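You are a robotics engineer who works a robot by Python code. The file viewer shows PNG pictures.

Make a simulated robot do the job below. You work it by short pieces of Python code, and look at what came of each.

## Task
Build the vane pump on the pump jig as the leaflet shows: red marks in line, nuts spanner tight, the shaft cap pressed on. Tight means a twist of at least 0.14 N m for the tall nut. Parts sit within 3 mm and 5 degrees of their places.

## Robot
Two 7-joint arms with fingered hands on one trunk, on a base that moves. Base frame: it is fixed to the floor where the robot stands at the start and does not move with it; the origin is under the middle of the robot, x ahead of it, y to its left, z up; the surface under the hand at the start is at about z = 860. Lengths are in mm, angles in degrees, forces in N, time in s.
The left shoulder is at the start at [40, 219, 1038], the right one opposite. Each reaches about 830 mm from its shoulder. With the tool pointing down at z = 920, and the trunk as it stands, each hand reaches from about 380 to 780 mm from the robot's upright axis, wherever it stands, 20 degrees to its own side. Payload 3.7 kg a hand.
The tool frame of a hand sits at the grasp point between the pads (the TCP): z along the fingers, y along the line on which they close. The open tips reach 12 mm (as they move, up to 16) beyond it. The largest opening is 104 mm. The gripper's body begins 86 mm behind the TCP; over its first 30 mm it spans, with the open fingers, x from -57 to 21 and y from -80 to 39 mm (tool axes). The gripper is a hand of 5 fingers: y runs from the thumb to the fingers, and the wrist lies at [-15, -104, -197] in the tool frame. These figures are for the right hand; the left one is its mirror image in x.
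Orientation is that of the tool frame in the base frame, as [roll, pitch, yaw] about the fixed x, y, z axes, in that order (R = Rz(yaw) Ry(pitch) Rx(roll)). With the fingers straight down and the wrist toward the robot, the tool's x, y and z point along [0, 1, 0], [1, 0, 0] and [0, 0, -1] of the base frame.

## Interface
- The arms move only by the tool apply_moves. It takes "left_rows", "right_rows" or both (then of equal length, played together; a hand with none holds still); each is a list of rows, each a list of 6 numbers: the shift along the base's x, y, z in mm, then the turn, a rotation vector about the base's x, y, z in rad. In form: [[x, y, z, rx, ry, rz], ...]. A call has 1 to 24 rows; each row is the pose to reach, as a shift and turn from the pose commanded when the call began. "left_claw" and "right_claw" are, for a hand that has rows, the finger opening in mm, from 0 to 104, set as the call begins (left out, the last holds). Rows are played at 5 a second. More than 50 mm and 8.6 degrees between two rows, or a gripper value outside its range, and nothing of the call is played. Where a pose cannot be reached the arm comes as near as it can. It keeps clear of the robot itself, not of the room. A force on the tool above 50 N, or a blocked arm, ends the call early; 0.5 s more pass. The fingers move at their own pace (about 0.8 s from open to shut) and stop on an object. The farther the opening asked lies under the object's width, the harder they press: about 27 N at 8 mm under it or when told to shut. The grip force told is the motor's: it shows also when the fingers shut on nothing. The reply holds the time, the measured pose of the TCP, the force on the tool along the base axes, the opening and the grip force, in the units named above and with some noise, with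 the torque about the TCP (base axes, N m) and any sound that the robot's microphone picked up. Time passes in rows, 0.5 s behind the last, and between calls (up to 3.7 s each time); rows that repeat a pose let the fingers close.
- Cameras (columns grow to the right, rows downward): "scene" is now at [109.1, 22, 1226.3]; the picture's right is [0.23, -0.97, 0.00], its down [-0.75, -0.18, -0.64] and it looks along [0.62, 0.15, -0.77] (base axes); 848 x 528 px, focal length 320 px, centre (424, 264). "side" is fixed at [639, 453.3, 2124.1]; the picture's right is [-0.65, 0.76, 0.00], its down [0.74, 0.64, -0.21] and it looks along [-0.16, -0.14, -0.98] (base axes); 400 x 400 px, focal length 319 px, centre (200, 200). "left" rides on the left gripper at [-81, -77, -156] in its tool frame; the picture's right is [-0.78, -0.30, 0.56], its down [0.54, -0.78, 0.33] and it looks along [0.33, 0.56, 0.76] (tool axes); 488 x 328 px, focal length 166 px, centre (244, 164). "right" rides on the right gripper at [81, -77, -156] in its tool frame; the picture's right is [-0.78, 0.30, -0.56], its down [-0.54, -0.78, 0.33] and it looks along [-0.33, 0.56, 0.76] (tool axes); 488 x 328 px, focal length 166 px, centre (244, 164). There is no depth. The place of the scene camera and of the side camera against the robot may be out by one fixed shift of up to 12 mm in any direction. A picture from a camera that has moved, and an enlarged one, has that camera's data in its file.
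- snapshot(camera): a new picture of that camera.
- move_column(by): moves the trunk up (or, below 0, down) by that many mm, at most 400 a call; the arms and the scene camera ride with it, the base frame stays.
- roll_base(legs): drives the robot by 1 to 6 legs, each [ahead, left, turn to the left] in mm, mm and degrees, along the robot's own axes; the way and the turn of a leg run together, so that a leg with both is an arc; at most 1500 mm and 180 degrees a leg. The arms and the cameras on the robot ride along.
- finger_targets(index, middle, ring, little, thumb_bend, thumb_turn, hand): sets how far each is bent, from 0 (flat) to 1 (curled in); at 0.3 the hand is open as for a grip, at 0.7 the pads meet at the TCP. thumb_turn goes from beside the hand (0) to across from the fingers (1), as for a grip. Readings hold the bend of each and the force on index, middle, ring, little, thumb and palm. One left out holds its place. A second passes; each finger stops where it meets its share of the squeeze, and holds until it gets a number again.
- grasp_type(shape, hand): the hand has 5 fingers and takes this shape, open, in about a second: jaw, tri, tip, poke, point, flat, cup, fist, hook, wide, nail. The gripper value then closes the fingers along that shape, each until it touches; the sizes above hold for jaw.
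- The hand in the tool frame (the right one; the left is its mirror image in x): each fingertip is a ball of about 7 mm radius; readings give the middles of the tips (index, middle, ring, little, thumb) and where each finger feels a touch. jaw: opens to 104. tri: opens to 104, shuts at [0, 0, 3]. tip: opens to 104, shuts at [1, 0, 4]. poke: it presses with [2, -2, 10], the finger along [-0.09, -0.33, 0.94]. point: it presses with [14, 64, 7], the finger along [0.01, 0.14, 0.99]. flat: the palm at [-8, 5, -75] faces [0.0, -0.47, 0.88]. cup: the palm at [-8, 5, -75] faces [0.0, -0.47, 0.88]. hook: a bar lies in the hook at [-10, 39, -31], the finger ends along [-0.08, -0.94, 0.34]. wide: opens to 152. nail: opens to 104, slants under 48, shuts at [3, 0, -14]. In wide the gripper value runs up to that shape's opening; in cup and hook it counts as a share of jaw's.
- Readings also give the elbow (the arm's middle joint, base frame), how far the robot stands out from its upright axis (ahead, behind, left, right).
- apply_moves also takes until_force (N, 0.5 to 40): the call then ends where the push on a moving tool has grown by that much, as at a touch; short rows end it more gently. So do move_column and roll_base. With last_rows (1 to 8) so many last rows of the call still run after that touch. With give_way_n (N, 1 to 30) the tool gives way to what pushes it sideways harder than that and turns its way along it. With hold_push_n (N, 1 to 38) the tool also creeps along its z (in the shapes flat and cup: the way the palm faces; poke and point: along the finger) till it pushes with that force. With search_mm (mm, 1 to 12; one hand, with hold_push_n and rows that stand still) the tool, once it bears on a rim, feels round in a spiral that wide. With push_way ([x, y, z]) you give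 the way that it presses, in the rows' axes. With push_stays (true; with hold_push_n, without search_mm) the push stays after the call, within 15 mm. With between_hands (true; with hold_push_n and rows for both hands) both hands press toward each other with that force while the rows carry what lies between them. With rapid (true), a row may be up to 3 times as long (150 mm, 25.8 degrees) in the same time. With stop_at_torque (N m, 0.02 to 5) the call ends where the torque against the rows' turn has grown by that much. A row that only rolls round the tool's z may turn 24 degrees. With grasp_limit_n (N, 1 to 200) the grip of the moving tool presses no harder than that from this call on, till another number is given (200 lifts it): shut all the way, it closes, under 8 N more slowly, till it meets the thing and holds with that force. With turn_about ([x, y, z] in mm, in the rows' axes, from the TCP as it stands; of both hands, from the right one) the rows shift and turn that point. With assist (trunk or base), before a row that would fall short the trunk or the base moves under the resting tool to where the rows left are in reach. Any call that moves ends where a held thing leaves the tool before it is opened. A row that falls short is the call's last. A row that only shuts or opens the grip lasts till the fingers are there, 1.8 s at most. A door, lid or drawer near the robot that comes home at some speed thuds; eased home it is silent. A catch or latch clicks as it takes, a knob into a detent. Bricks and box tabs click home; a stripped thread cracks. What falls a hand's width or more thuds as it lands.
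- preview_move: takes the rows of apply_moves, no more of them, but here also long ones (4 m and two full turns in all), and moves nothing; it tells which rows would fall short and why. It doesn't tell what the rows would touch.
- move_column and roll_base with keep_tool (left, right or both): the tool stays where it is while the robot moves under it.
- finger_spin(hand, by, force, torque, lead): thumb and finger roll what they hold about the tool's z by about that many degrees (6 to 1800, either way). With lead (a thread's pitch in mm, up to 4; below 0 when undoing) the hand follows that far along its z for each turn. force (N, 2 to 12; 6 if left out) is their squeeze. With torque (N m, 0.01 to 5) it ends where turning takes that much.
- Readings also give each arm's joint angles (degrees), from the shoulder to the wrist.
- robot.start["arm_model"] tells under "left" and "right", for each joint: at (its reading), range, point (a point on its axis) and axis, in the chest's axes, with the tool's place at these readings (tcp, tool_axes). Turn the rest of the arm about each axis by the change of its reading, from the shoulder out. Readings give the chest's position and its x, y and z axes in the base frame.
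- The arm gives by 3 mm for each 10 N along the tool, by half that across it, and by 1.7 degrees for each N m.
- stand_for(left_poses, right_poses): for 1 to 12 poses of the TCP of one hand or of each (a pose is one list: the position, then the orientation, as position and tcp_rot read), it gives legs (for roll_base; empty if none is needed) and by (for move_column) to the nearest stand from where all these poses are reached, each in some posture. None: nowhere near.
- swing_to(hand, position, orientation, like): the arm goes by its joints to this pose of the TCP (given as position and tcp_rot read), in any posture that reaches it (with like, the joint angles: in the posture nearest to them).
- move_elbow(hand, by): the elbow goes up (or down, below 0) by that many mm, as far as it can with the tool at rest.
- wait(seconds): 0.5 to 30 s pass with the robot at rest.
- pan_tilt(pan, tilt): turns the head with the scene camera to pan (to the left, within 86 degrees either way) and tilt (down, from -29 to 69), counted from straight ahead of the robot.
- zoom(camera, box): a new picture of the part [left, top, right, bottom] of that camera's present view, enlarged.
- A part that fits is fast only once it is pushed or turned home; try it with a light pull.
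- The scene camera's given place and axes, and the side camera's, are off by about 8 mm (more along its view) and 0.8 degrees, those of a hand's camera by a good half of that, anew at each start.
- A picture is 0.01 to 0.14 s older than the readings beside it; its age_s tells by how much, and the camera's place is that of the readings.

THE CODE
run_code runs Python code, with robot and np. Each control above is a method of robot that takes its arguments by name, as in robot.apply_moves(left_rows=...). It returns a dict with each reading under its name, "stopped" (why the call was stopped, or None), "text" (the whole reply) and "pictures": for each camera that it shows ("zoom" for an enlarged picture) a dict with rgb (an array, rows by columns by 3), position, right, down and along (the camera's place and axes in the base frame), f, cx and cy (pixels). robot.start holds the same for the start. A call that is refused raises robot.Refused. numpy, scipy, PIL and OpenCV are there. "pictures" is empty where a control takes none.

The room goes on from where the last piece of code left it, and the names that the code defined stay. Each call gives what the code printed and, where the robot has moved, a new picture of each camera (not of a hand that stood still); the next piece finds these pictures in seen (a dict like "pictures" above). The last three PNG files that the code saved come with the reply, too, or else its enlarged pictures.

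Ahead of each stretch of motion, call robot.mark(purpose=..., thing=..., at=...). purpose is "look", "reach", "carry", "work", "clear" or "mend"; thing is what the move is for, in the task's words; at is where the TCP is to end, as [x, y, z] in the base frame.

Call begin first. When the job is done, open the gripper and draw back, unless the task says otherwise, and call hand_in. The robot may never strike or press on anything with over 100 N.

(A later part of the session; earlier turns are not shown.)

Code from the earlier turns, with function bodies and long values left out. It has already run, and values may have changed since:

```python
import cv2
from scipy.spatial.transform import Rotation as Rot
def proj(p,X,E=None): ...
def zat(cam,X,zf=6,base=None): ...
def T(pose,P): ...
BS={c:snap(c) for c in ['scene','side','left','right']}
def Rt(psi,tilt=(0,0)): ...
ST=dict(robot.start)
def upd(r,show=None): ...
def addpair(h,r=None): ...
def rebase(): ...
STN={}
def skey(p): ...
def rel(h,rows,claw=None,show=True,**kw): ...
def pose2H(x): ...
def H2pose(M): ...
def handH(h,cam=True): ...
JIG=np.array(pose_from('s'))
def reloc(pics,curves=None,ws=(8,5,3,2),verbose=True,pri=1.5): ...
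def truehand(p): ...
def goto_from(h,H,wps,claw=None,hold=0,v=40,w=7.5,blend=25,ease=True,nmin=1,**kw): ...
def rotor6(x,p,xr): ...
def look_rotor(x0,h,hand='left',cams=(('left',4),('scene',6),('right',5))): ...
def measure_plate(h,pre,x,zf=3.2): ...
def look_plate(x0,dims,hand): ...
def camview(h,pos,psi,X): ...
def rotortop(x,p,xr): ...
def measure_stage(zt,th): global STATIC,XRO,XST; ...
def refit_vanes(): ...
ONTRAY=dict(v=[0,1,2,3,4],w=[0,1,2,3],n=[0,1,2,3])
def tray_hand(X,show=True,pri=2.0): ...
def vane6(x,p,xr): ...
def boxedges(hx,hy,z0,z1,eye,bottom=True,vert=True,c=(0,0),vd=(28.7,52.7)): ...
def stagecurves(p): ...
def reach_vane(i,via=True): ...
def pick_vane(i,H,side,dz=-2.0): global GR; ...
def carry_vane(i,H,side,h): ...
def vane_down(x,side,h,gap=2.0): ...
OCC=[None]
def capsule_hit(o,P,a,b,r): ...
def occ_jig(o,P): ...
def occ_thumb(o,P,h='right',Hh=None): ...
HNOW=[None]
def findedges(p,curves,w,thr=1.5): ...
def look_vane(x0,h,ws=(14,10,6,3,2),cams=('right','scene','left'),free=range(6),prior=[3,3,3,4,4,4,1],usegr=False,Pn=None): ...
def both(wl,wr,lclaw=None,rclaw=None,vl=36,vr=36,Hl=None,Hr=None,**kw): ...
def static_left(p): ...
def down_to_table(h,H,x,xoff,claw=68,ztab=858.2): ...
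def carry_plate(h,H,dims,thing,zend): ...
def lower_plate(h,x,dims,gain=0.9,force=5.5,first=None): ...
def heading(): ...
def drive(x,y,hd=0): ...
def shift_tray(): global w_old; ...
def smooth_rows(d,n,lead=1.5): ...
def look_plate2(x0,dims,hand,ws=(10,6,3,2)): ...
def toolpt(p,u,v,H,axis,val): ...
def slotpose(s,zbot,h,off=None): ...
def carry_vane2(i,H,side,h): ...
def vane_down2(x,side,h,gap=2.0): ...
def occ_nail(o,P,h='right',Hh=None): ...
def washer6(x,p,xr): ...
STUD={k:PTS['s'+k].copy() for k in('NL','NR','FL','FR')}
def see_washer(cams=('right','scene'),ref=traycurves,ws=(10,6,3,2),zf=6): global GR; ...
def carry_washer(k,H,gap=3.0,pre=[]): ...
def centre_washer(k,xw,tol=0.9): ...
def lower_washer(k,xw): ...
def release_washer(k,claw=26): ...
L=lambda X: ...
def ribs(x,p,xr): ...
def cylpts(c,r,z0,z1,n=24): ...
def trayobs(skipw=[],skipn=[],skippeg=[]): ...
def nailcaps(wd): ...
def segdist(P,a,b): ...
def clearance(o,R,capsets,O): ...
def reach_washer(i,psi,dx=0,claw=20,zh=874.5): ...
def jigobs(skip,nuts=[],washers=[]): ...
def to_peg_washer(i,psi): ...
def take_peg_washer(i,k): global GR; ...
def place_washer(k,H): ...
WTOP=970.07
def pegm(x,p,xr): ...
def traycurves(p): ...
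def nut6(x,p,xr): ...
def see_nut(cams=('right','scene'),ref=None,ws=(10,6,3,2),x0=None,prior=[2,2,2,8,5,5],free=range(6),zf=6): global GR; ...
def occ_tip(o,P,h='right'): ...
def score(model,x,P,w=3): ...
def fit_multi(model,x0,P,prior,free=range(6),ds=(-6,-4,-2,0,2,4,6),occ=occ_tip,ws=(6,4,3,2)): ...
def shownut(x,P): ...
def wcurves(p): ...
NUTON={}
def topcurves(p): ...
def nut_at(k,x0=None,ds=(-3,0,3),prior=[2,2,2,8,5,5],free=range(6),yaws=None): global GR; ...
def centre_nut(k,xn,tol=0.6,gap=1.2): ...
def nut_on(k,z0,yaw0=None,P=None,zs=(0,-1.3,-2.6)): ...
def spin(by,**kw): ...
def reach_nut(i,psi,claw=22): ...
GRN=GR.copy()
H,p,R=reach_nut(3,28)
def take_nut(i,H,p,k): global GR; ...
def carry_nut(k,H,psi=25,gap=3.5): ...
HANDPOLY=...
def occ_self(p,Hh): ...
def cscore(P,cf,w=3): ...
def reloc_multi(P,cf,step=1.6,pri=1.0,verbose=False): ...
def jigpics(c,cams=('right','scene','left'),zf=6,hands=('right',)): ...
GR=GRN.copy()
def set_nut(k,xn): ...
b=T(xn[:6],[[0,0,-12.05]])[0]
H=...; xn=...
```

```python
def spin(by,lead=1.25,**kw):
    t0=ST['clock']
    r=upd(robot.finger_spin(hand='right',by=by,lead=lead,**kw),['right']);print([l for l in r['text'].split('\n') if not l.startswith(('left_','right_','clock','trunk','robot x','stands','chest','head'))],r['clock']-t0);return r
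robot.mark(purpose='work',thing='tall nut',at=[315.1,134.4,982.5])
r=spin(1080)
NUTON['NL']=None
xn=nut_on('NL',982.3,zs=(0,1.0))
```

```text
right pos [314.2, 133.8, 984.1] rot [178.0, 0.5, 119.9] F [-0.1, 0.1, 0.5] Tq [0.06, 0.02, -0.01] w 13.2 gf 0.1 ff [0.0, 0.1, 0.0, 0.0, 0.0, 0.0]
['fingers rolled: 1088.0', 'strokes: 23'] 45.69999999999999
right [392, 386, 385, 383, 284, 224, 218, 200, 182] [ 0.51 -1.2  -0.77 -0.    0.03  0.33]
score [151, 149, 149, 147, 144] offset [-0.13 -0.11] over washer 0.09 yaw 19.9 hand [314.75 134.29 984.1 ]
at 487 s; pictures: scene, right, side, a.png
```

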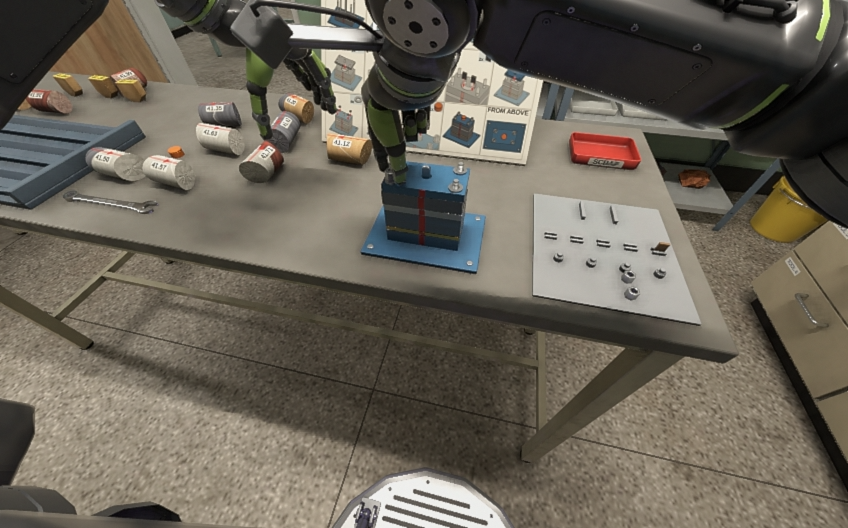

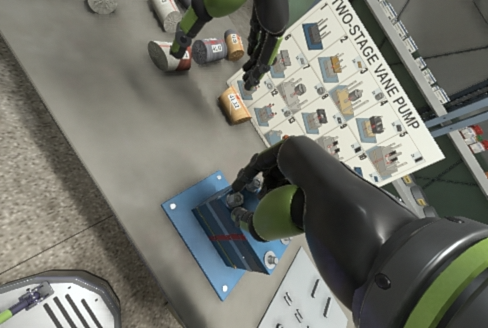

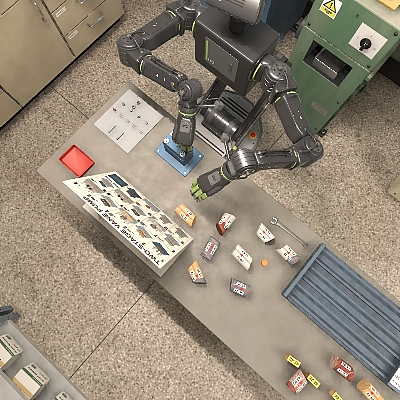

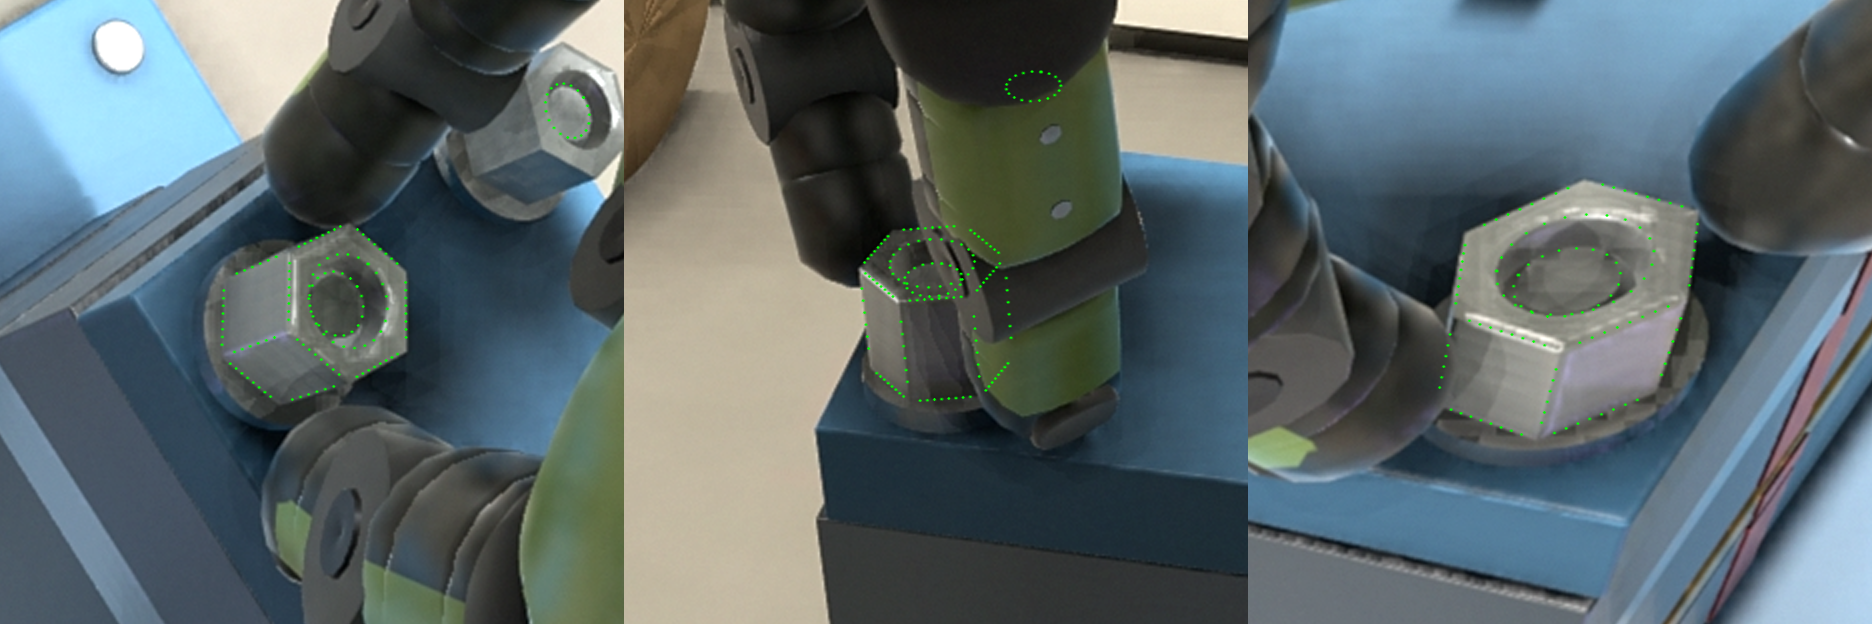

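```python
r=spin(90,lead=0.5)
xn2=nut_on('NL',982.2,zs=(0,))
```

```text
right pos [314.0, 133.9, 984.0] rot [178.0, 0.5, 119.9] F [0.5, 0.4, -0.2] Tq [-0.04, 0.03, -0.03] w 17.8 gf 0.0 ff [0.0, 0.0, 0.0, 0.0, 0.0, 0.1]
STOPPED: it turns too hard, or the strokes slip, at about 0.06 N m
['fingers rolled: 85.0', 'strokes: 3', 'stopped: it turns too hard, or the strokes slip, at about 0.06 N m'] 8.900000000000034
right [385, 381, 381, 381, 245, 228, 214, 197, 137] [ 0.5  -1.19 -0.67  0.    0.02  0.29]
score [167, 167, 165, 82, 74] offset [-0.01 -0.12] over washer -0.09 yaw 37.5 hand [314.59 134.4  983.81]
at 496 s; pictures: scene, right, side, a.png
```

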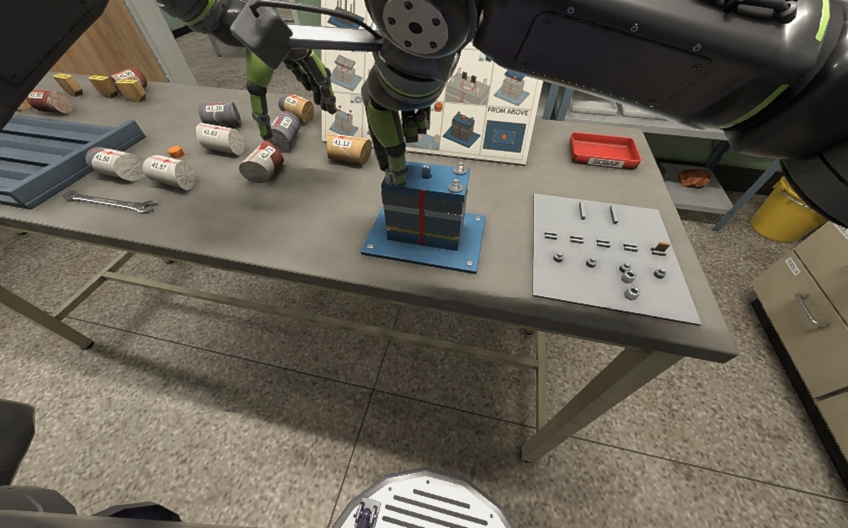

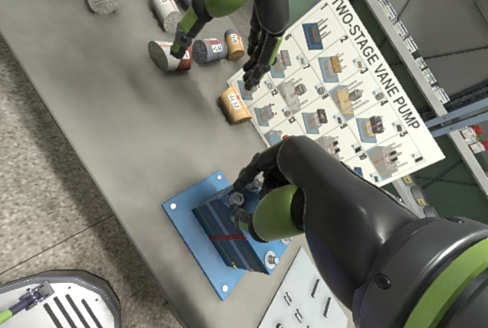

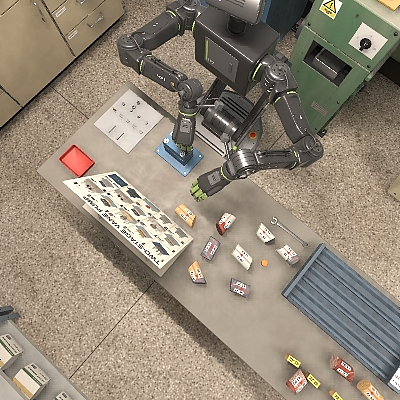

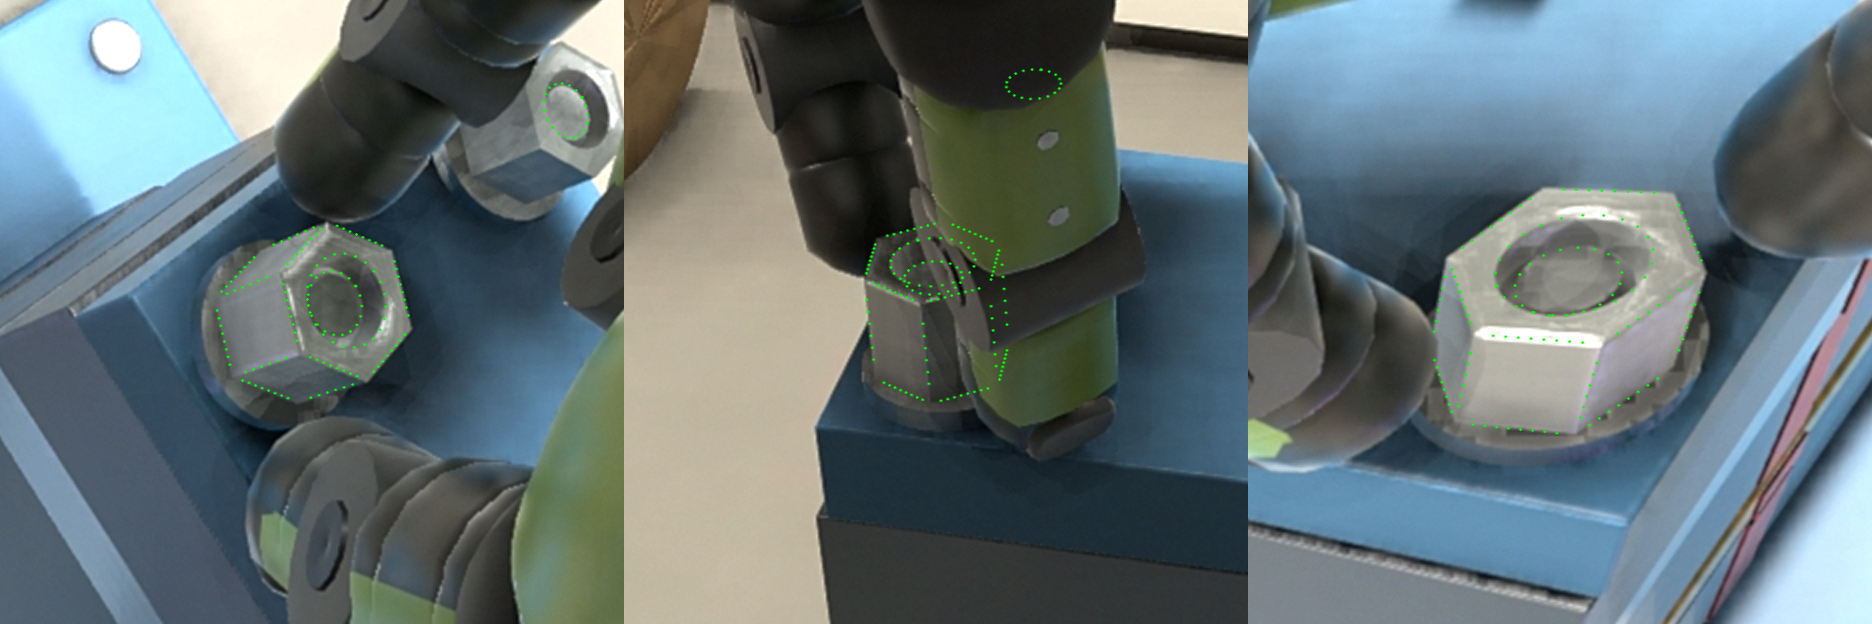

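```python
NUTON['NL']=xn2.copy()
robot.mark(purpose='clear',thing='tall nut',at=[314.0,134.0,1004.0])
H,p,R=reach_nut(1,74.5)
```

```text
right pos [310.3, -189.0, 896.6] rot [180.0, 0.1, 164.7] F [0.3, 0.3, -0.9] Tq [0.02, 0.0, -0.01] w 21.5 gf 0.0 ff [0.0, 0.0, 0.0, 0.0, 0.1, 0.0]
right joints allow a turn about the tool's z of: [200.0, -150.0]
[[-0.4, 18.0, 4.7], [-9.0, -3.4, -46.4], [-25.0, -6.8, -54.6], [-36.0, -8.6, -62.3], [-1.0, -19.2, 3.0]] tip
reloc right [-1.16 -3.42  0.16 -0.72  0.03 -0.01] n 632 med 0.41 inl 0.85
hand [ 308.49 -188.48  896.39] 74.27 [-0.59 -0.12] read [310.3, -189.0, 896.6]
err [ 0.61 -0.38  0.39]
right pos [307.9, -187.4, 878.0] rot [180.0, 0.1, 164.7] F [-0.2, -0.1, -0.6] Tq [0.02, -0.03, 0.01] w 21.8 gf 0.0 ff [0.1, 0.1, 0.0, 0.0, 0.1, 0.0]
STOPPED: stopped in row 7 (right hand): the force on the tool changed by as much as was asked; the commanded pose now lies on the row's line, as far along as the tool got
right joints allow a turn about the tool's z of: [200.0, -150.0] | stopped in row 7 (right hand): the force on the tool changed by as much as was asked; the commanded pose now lies on the row's line, as far along as the tool got
None
reloc right [-2.06 -2.53 -0.13 -0.57 -0.01  0.  ] n 599 med 0.34 inl 0.9
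hand [ 306.87 -187.41  877.07] 74.27 [-0.38 -0.22] read [307.9, -187.4, 878.0]
err [-1.    0.7  -0.93]
at 502 s; pictures: scene, right, side, a.png
```

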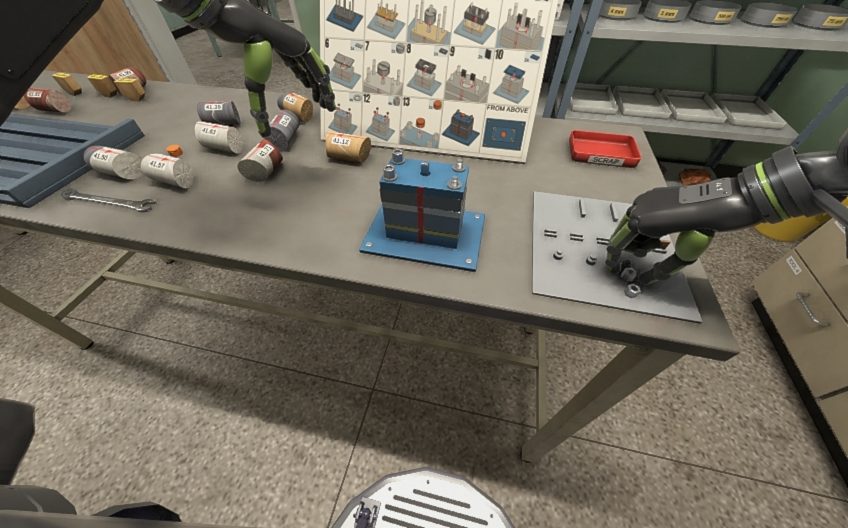

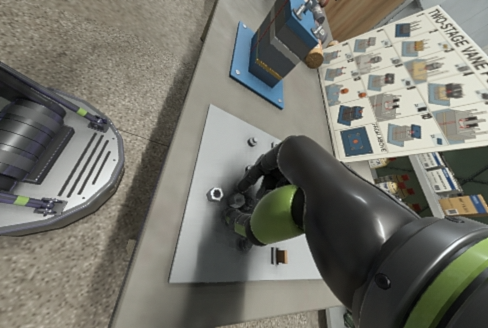

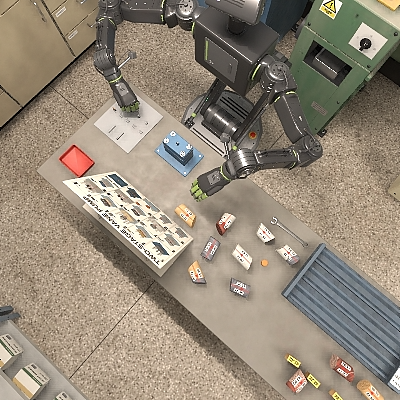

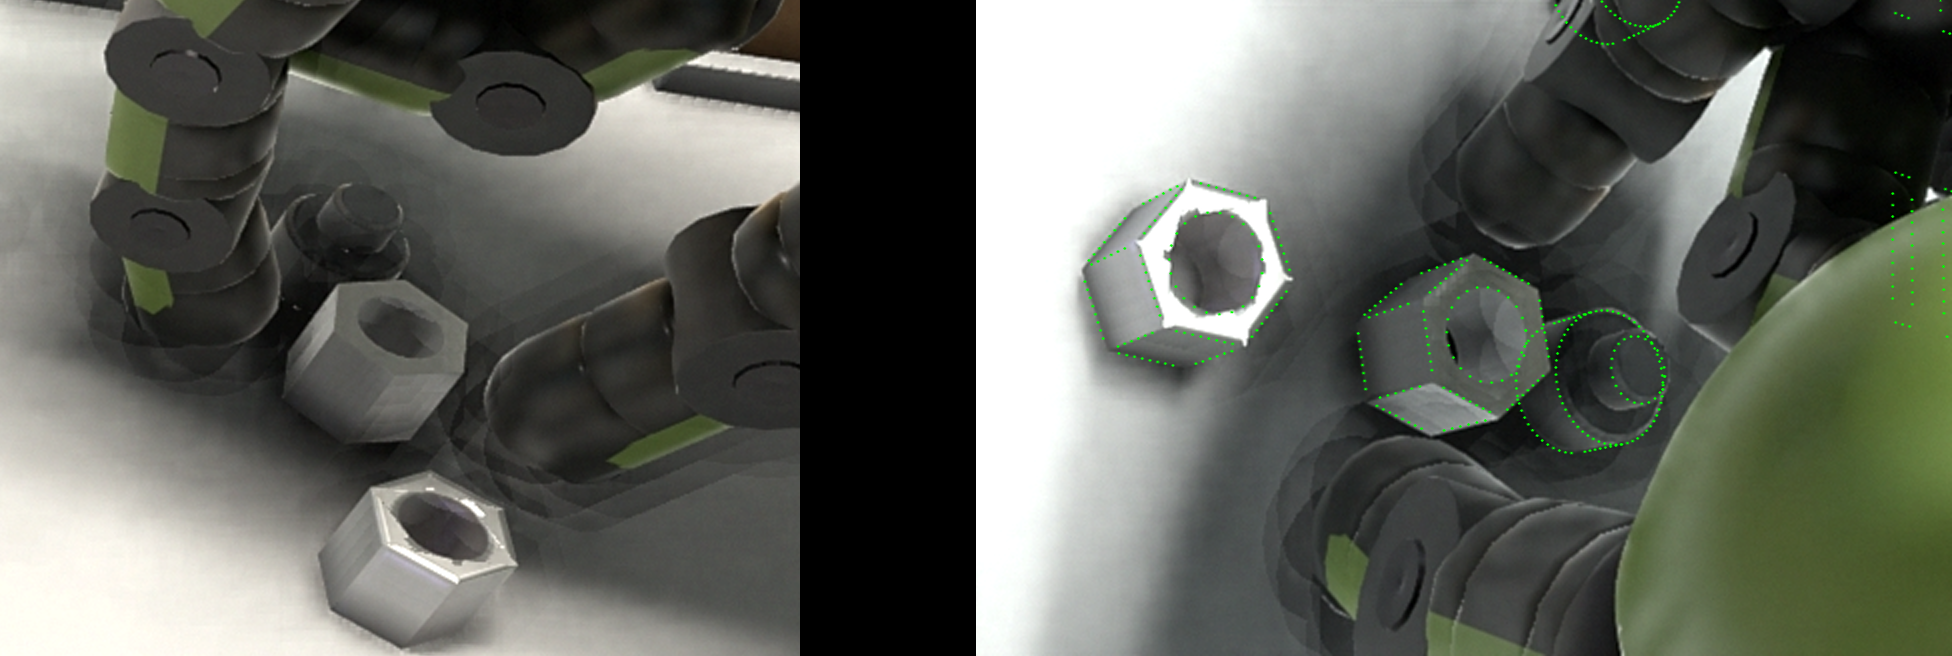

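```python
H[2,3]=877.0
H=take_nut(1,H,p,'FR')
if H is not None: xn,H,P=carry_nut('FR',H,psi=32)
```

```text
right pos [308.9, -186.7, 876.2] rot [180.0, 0.1, 164.7] F [0.2, 1.3, 0.0] Tq [-0.02, -0.02, 0.03] w 11.6 gf 7.7 ff [7.2, 0.0, 0.0, 0.0, 7.2, 0.0]
right joints allow a turn about the tool's z of: [200.0, -150.0]
[[0.5, 10.9, 4.3], [-8.6, -3.9, -50.0], [-25.3, -6.2, -59.0], [-35.2, -7.9, -64.7], [-0.5, -12.4, 2.5]] [[0.4, 6.1, 4.0], None, None, None, [0.5, -7.1, 3.3]]
right pos [308.2, -188.0, 908.3] rot [179.9, 0.0, 164.5] F [0.4, -0.1, -0.1] Tq [0.01, 0.01, -0.01] w 11.5 gf 7.6 ff [7.2, 0.1, 0.1, 0.0, 7.2, 0.0]
right joints allow a turn about the tool's z of: [210.0, -150.0]
[[0.5, 10.9, 4.3], [-9.3, -2.7, -58.9], [-25.1, -5.1, -65.5], [-37.2, -4.9, -71.3], [-0.5, -12.4, 2.5]] [[1.5, 5.9, 4.0], None, None, None, [1.0, -7.2, 2.9]]
131.2 [ 306.75 -187.79  908.62   78.2    -1.48    0.9 ]
in tool [ 0.38 -0.7   0.03] [-0.01  0.02 -1.  ]
right pos [353.9, 53.5, 996.4] rot [176.8, 0.5, 122.6] F [0.8, -0.3, 0.1] Tq [0.03, 0.0, 0.01] w 11.4 gf 7.7 ff [6.8, 0.0, 0.1, 0.0, 6.9, 0.1]
right joints allow a turn about the tool's z of: [110.0, -110.0]
[[0.5, 10.9, 4.3], [-9.3, -2.7, -58.9], [-24.9, -3.8, -66.3], [-37.2, -4.9, -71.3], [1.0, -11.9, 2.9]] [[1.3, 6.1, 4.4], None, None, None, [0.7, -8.0, 2.6]]
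right [452, 452, 448, 447, 446, 431, 415, 237, 190] [ 0.03 -1.87 -0.24 -0.38 -0.1   0.33]
139.1 [352.78  53.06 995.44  34.03   1.09  -1.07]
133.3 [352.78  53.06 995.43  34.02   0.96  -1.12]
131.8 [352.91  53.06 995.42  33.97   1.    -0.26]
hand [354.    52.92 995.49] in tool [ 0.77 -0.96 -0.  ] [-0.01  0.03 -1.  ]
bottom offset [0.12 0.17] over stud top 3.32 over washer 13.32 yaw 34.0 tilt [ 1.09 -1.07]
at 508 s; pictures: scene, right, side, a.png
```

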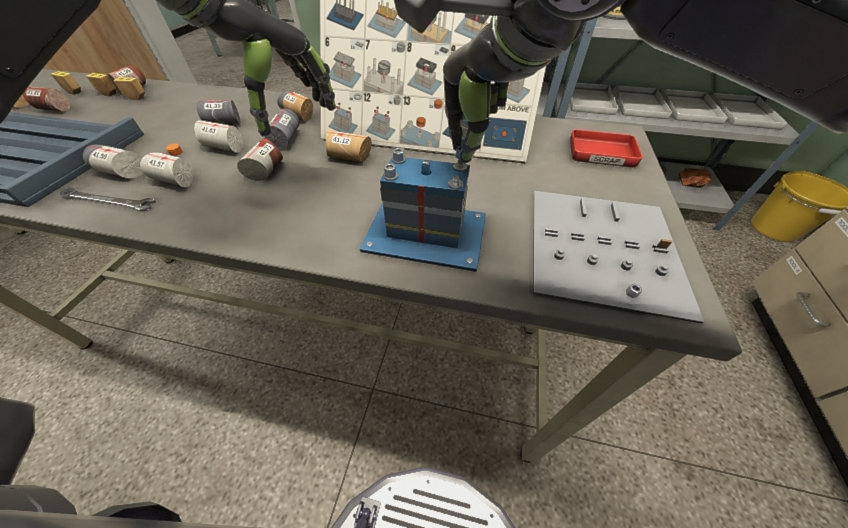

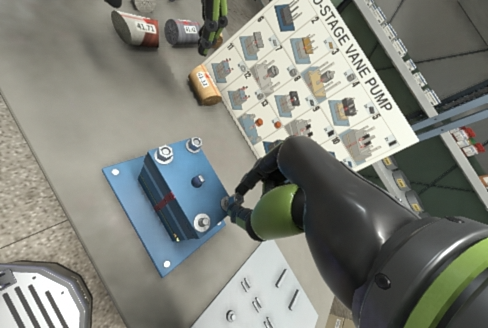

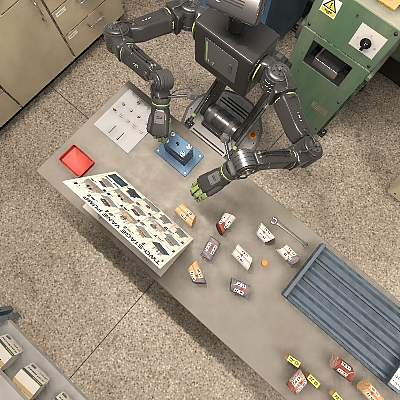

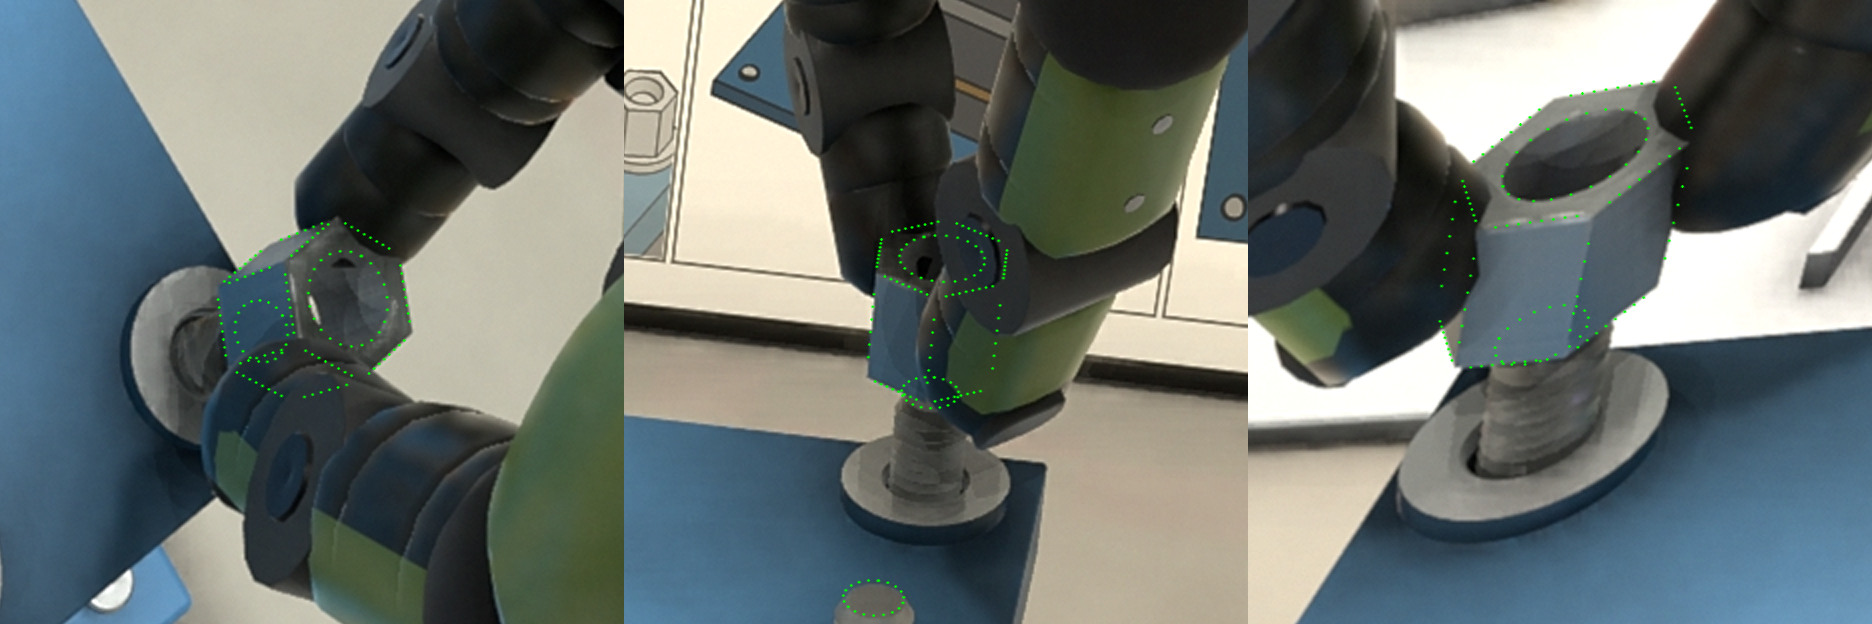

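```python
def finish_nut(k,xn):
    xn,H,P=set_nut(k,xn)
    b=T(xn[:6],[[0,0,-12.05]])[0]
    if b[2]-WTOP<5.0 and np.linalg.norm(b[:2]-STUD[k][:2])<0.5:
        robot.mark(purpose='work',thing='tall nut',at=[float(H[0,3]),float(H[1,3]),983.0])
        r=spin(1300,lead=1.2);NUTON[k]=None
        xn=nut_on(k,982.2,zs=(0,));NUTON[k]=xn.copy()
    return xn
xn=finish_nut('FR',xn)
```

```text
right pos [355.3, 51.4, 989.3] rot [176.8, 0.5, 122.6] F [-1.3, -0.5, -0.1] Tq [-0.02, 0.05, 0.01] w 11.4 gf 8.2 ff [6.2, 0.0, 0.1, 0.1, 7.7, 0.1]
STOPPED: stopped in row 7 (right hand): the force on the tool changed by as much as was asked; the commanded pose now lies on the row's line, as far along as the tool got
right joints allow a turn about the tool's z of: [110.0, -110.0] | stopped in row 7 (right hand): the force on the tool changed by as much as was asked; the commanded pose now lies on the row's line, as far along as the tool got
[[0.5, 10.9, 4.3], [-9.3, -2.7, -58.9], [-24.9, -3.8, -66.3], [-37.2, -4.9, -71.3], [2.4, -13.5, 3.0]] [[0.9, 6.0, 3.0], None, None, None, [2.1, -6.9, 2.5]]
right [457, 452, 447, 444, 440, 435, 324, 225, 197] [-0.01 -1.16 -0.57 -0.47 -0.12  0.35]
141.0 [353.17  52.02 988.69  33.29   3.97   1.65]
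hand [354.9   51.64 988.95] in tool [ 1.24 -1.28  0.2 ] [-0.08  0.04 -1.  ]
bottom offset [-0.07 -0.27] over stud top -3.41 over washer 6.6 yaw 33.3 tilt [3.97 1.65]
at 510 s; pictures: scene, right, side, a.png
```

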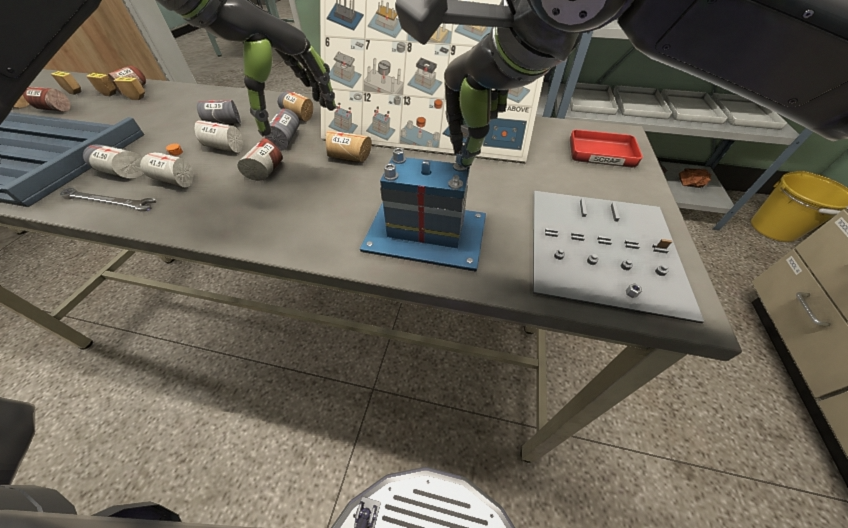

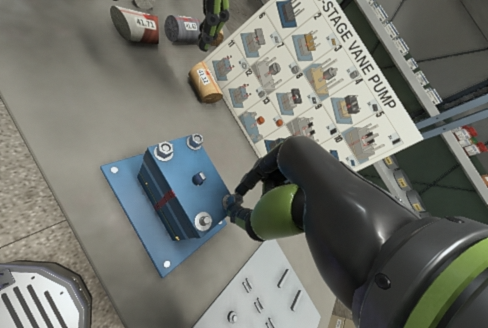

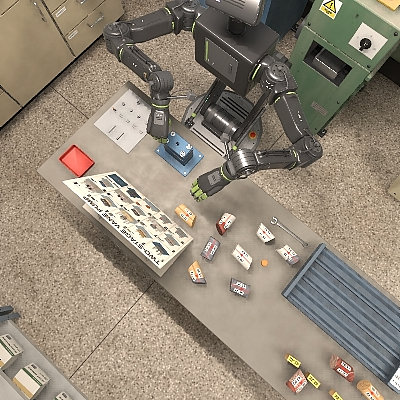

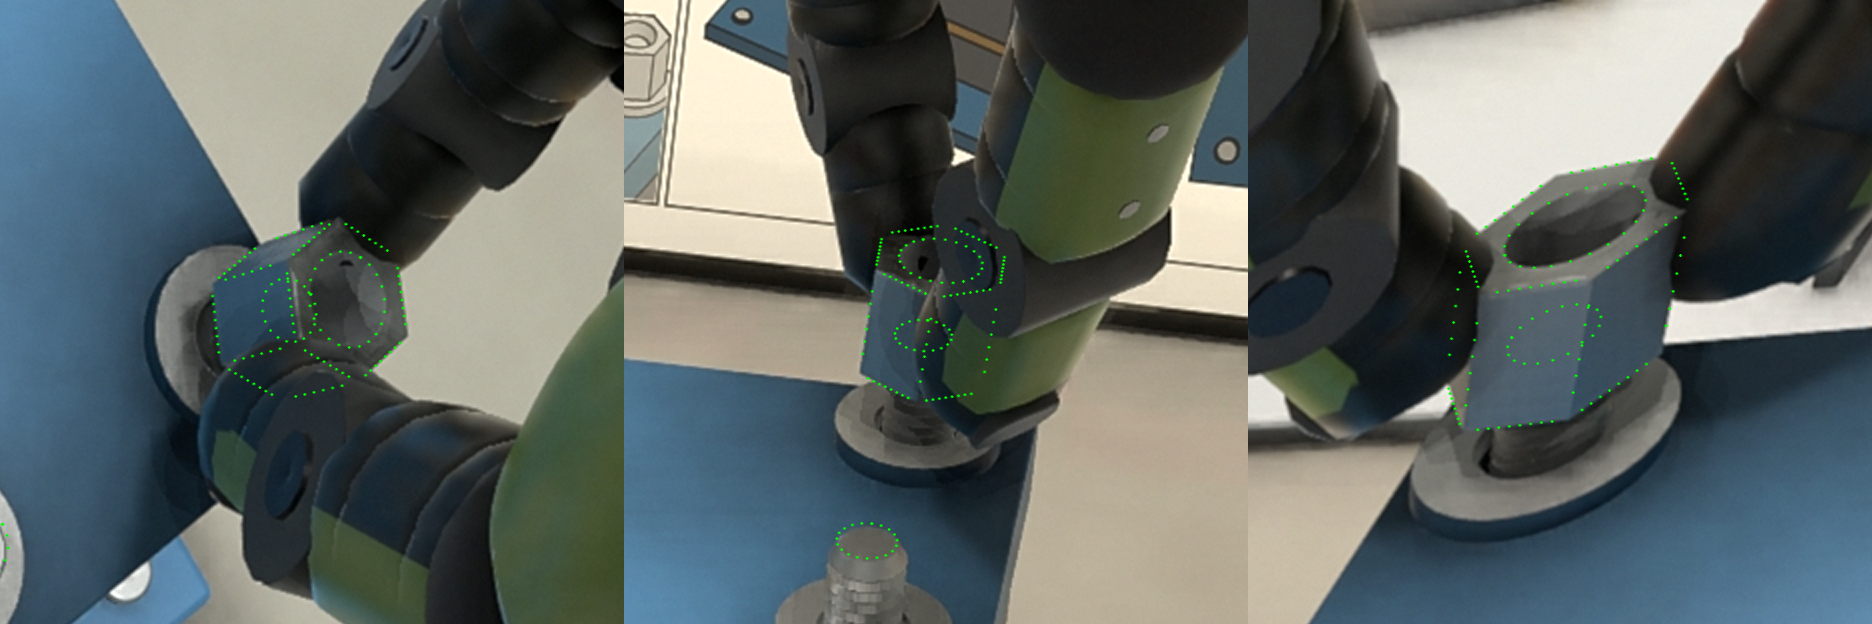

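```python
r=rel('right',[[-0.85,1.45,-z] for z in(0,0.1,0.8,1.5,2.2,2.9,3.5)],until_force=2.8);print(r.get('right_touch'))
xn,H,P=nut_at('FR',ds=(0,))
```

```text
right pos [354.3, 53.5, 987.3] rot [176.8, 0.6, 122.6] F [-1.2, -2.3, 1.4] Tq [-0.03, 0.0, 0.0] w 10.6 gf 8.1 ff [5.8, 0.0, 0.1, 0.1, 8.0, 0.0]
right joints allow a turn about the tool's z of: [110.0, -120.0]
[[1.1, 5.8, 2.4], None, None, None, [1.0, -7.6, 3.0]]
right [466, 465, 460, 442, 442, 441, 220, 192, 180] [-1.18 -1.01  0.74 -0.42 -0.07  0.24]
139.6 [352.19  52.65 986.64  36.09   0.21  -0.16]
hand [353.65  53.19 986.85] in tool [ 0.33 -1.54  0.12] [-0.01  0.05 -1.  ]
bottom offset [-0.67 -0.42] over stud top -5.48 over washer 4.52 yaw 36.1 tilt [ 0.21 -0.16]
at 512 s; pictures: scene, side, a.png
```

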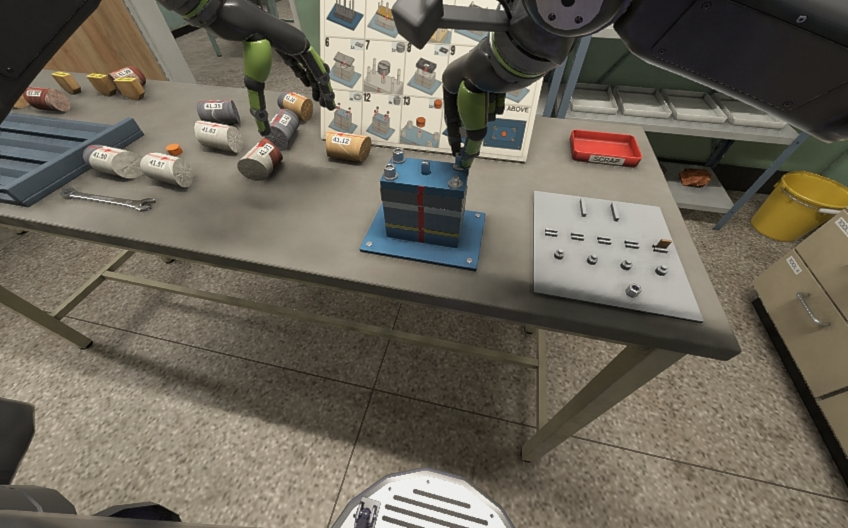

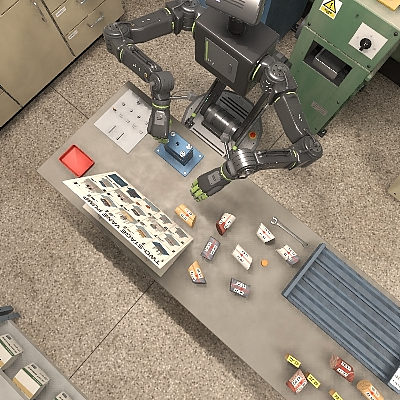

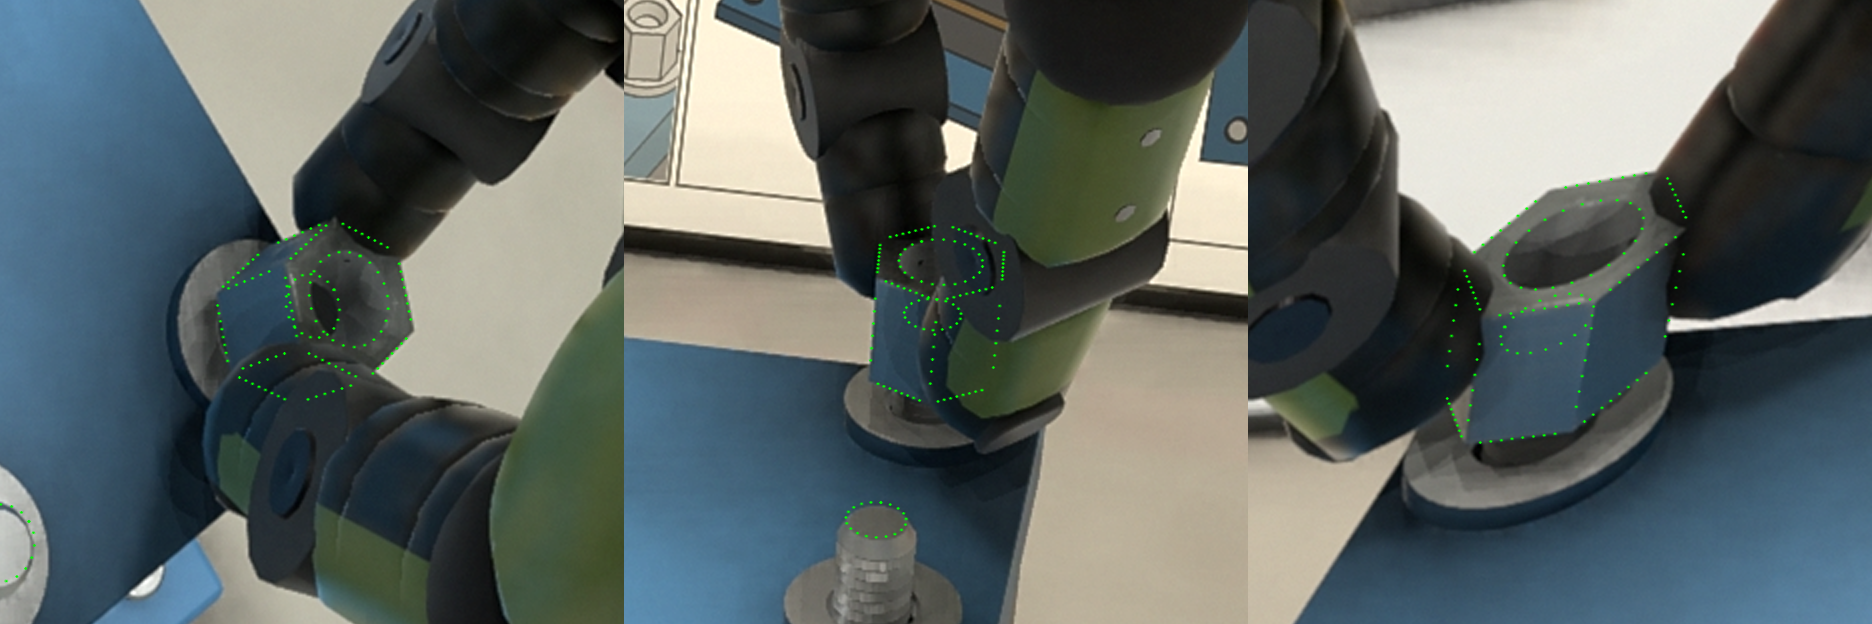

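```python
robot.mark(purpose='work',thing='tall nut',at=[353.6,53.2,983.0])
r=spin(1300,lead=1.2);NUTON['FR']=None
xn=nut_on('FR',982.2,zs=(0,1.5));NUTON['FR']=xn.copy()
```

```text
right pos [367.2, 45.5, 973.3] rot [178.2, 1.8, 156.1] F [0.0, 1.3, -0.6] Tq [0.01, 0.0, -0.01] w 21.6 gf 0.1 ff [0.1, 0.0, 0.1, 0.1, 0.0, 0.0]
STOPPED: it turns too hard, or the strokes slip, at about 0.10 N m
['fingers rolled: 1261.0', 'strokes: 29', 'stopped: it turns too hard, or the strokes slip, at about 0.10 N m'] 86.80000000000001
right [425, 418, 418, 416, 405, 395, 146, 145, 104] [-0.03 -1.33 -1.18  0.23 -0.    0.12]
score [222, 219, 218, 217, 216] offset [-0.09 -0.3 ] over washer -0.3 yaw 55.1 hand [365.66  45.14 973.31]
at 598 s; pictures: scene, right, side, a.png
```

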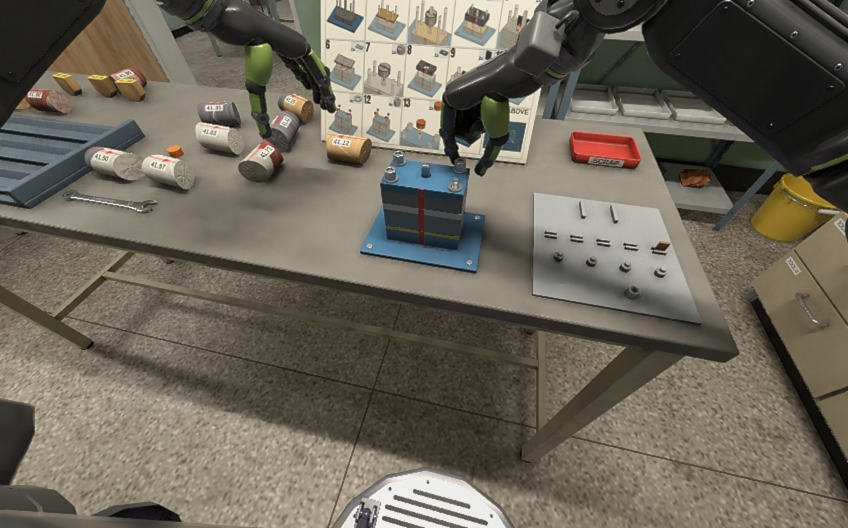

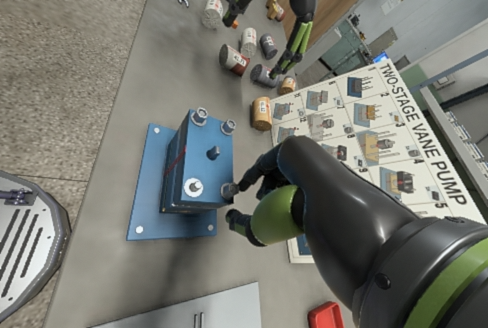

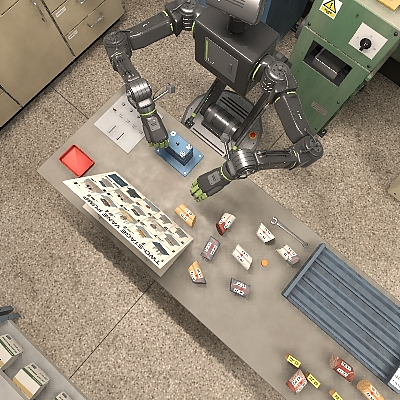

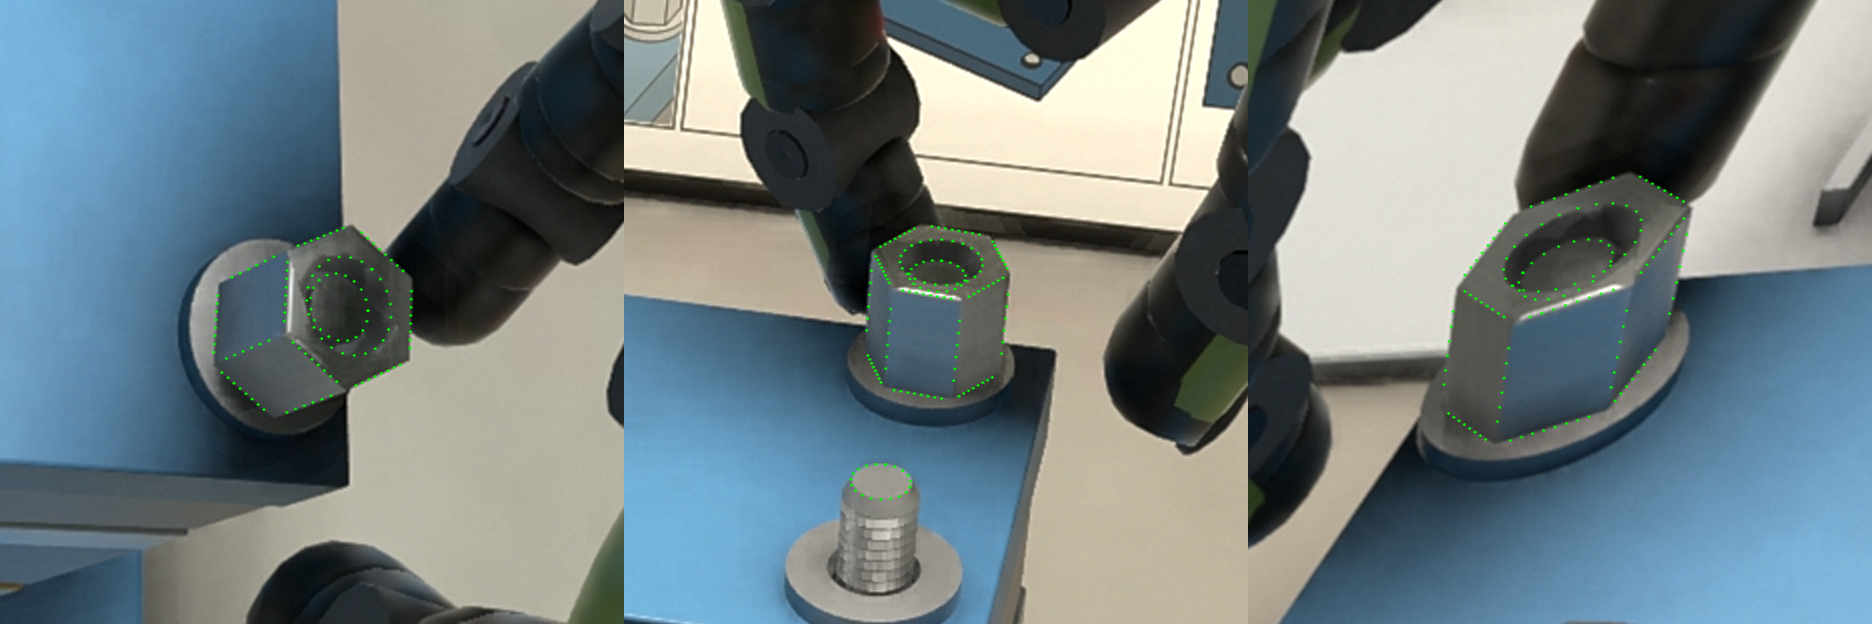

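```python
robot.mark(purpose='clear',thing='tall nut',at=[366.0,45.0,1004.0])
H,p,R=reach_nut(2,28)
```

```text
right pos [281.8, -187.3, 896.2] rot [179.7, 0.0, 118.1] F [-0.8, -0.4, -0.6] Tq [0.0, 0.04, 0.01] w 21.6 gf 0.1 ff [0.1, 0.1, 0.1, 0.0, 0.0, 0.0]
right joints allow a turn about the tool's z of: [130.0, -210.0]
[[0.7, 17.9, 3.9], [-9.3, -4.4, -47.5], [-25.1, -6.9, -55.0], [-36.9, -7.6, -62.0], [-0.3, -19.0, 2.7]] tip
reloc right [-1.88 -1.07 -0.51 -0.04  0.41 -0.  ] n 477 med 0.36 inl 0.92
hand [ 281.39 -186.76  895.52] 27.87 [-0.15 -0.63] read [281.8, -187.3, 896.2]
err [ 1.13  1.62 -0.48]
right pos [278.6, -188.1, 877.9] rot [179.7, 0.0, 118.1] F [-0.1, -0.5, 0.1] Tq [-0.02, 0.01, -0.02] w 21.3 gf 0.0 ff [0.1, 0.0, 0.0, 0.0, 0.0, 0.0]
right joints allow a turn about the tool's z of: [150.0, -210.0]
None
reloc right [-0.55 -0.21  0.31  0.02  0.07  0.14] n 504 med 0.39 inl 0.94
hand [ 279.26 -189.23  876.72] 27.94 [ 0.18 -0.38] read [278.6, -188.1, 877.9]
err [-1.   -0.85 -1.28]
at 604 s; pictures: scene, right, side, a.png
```

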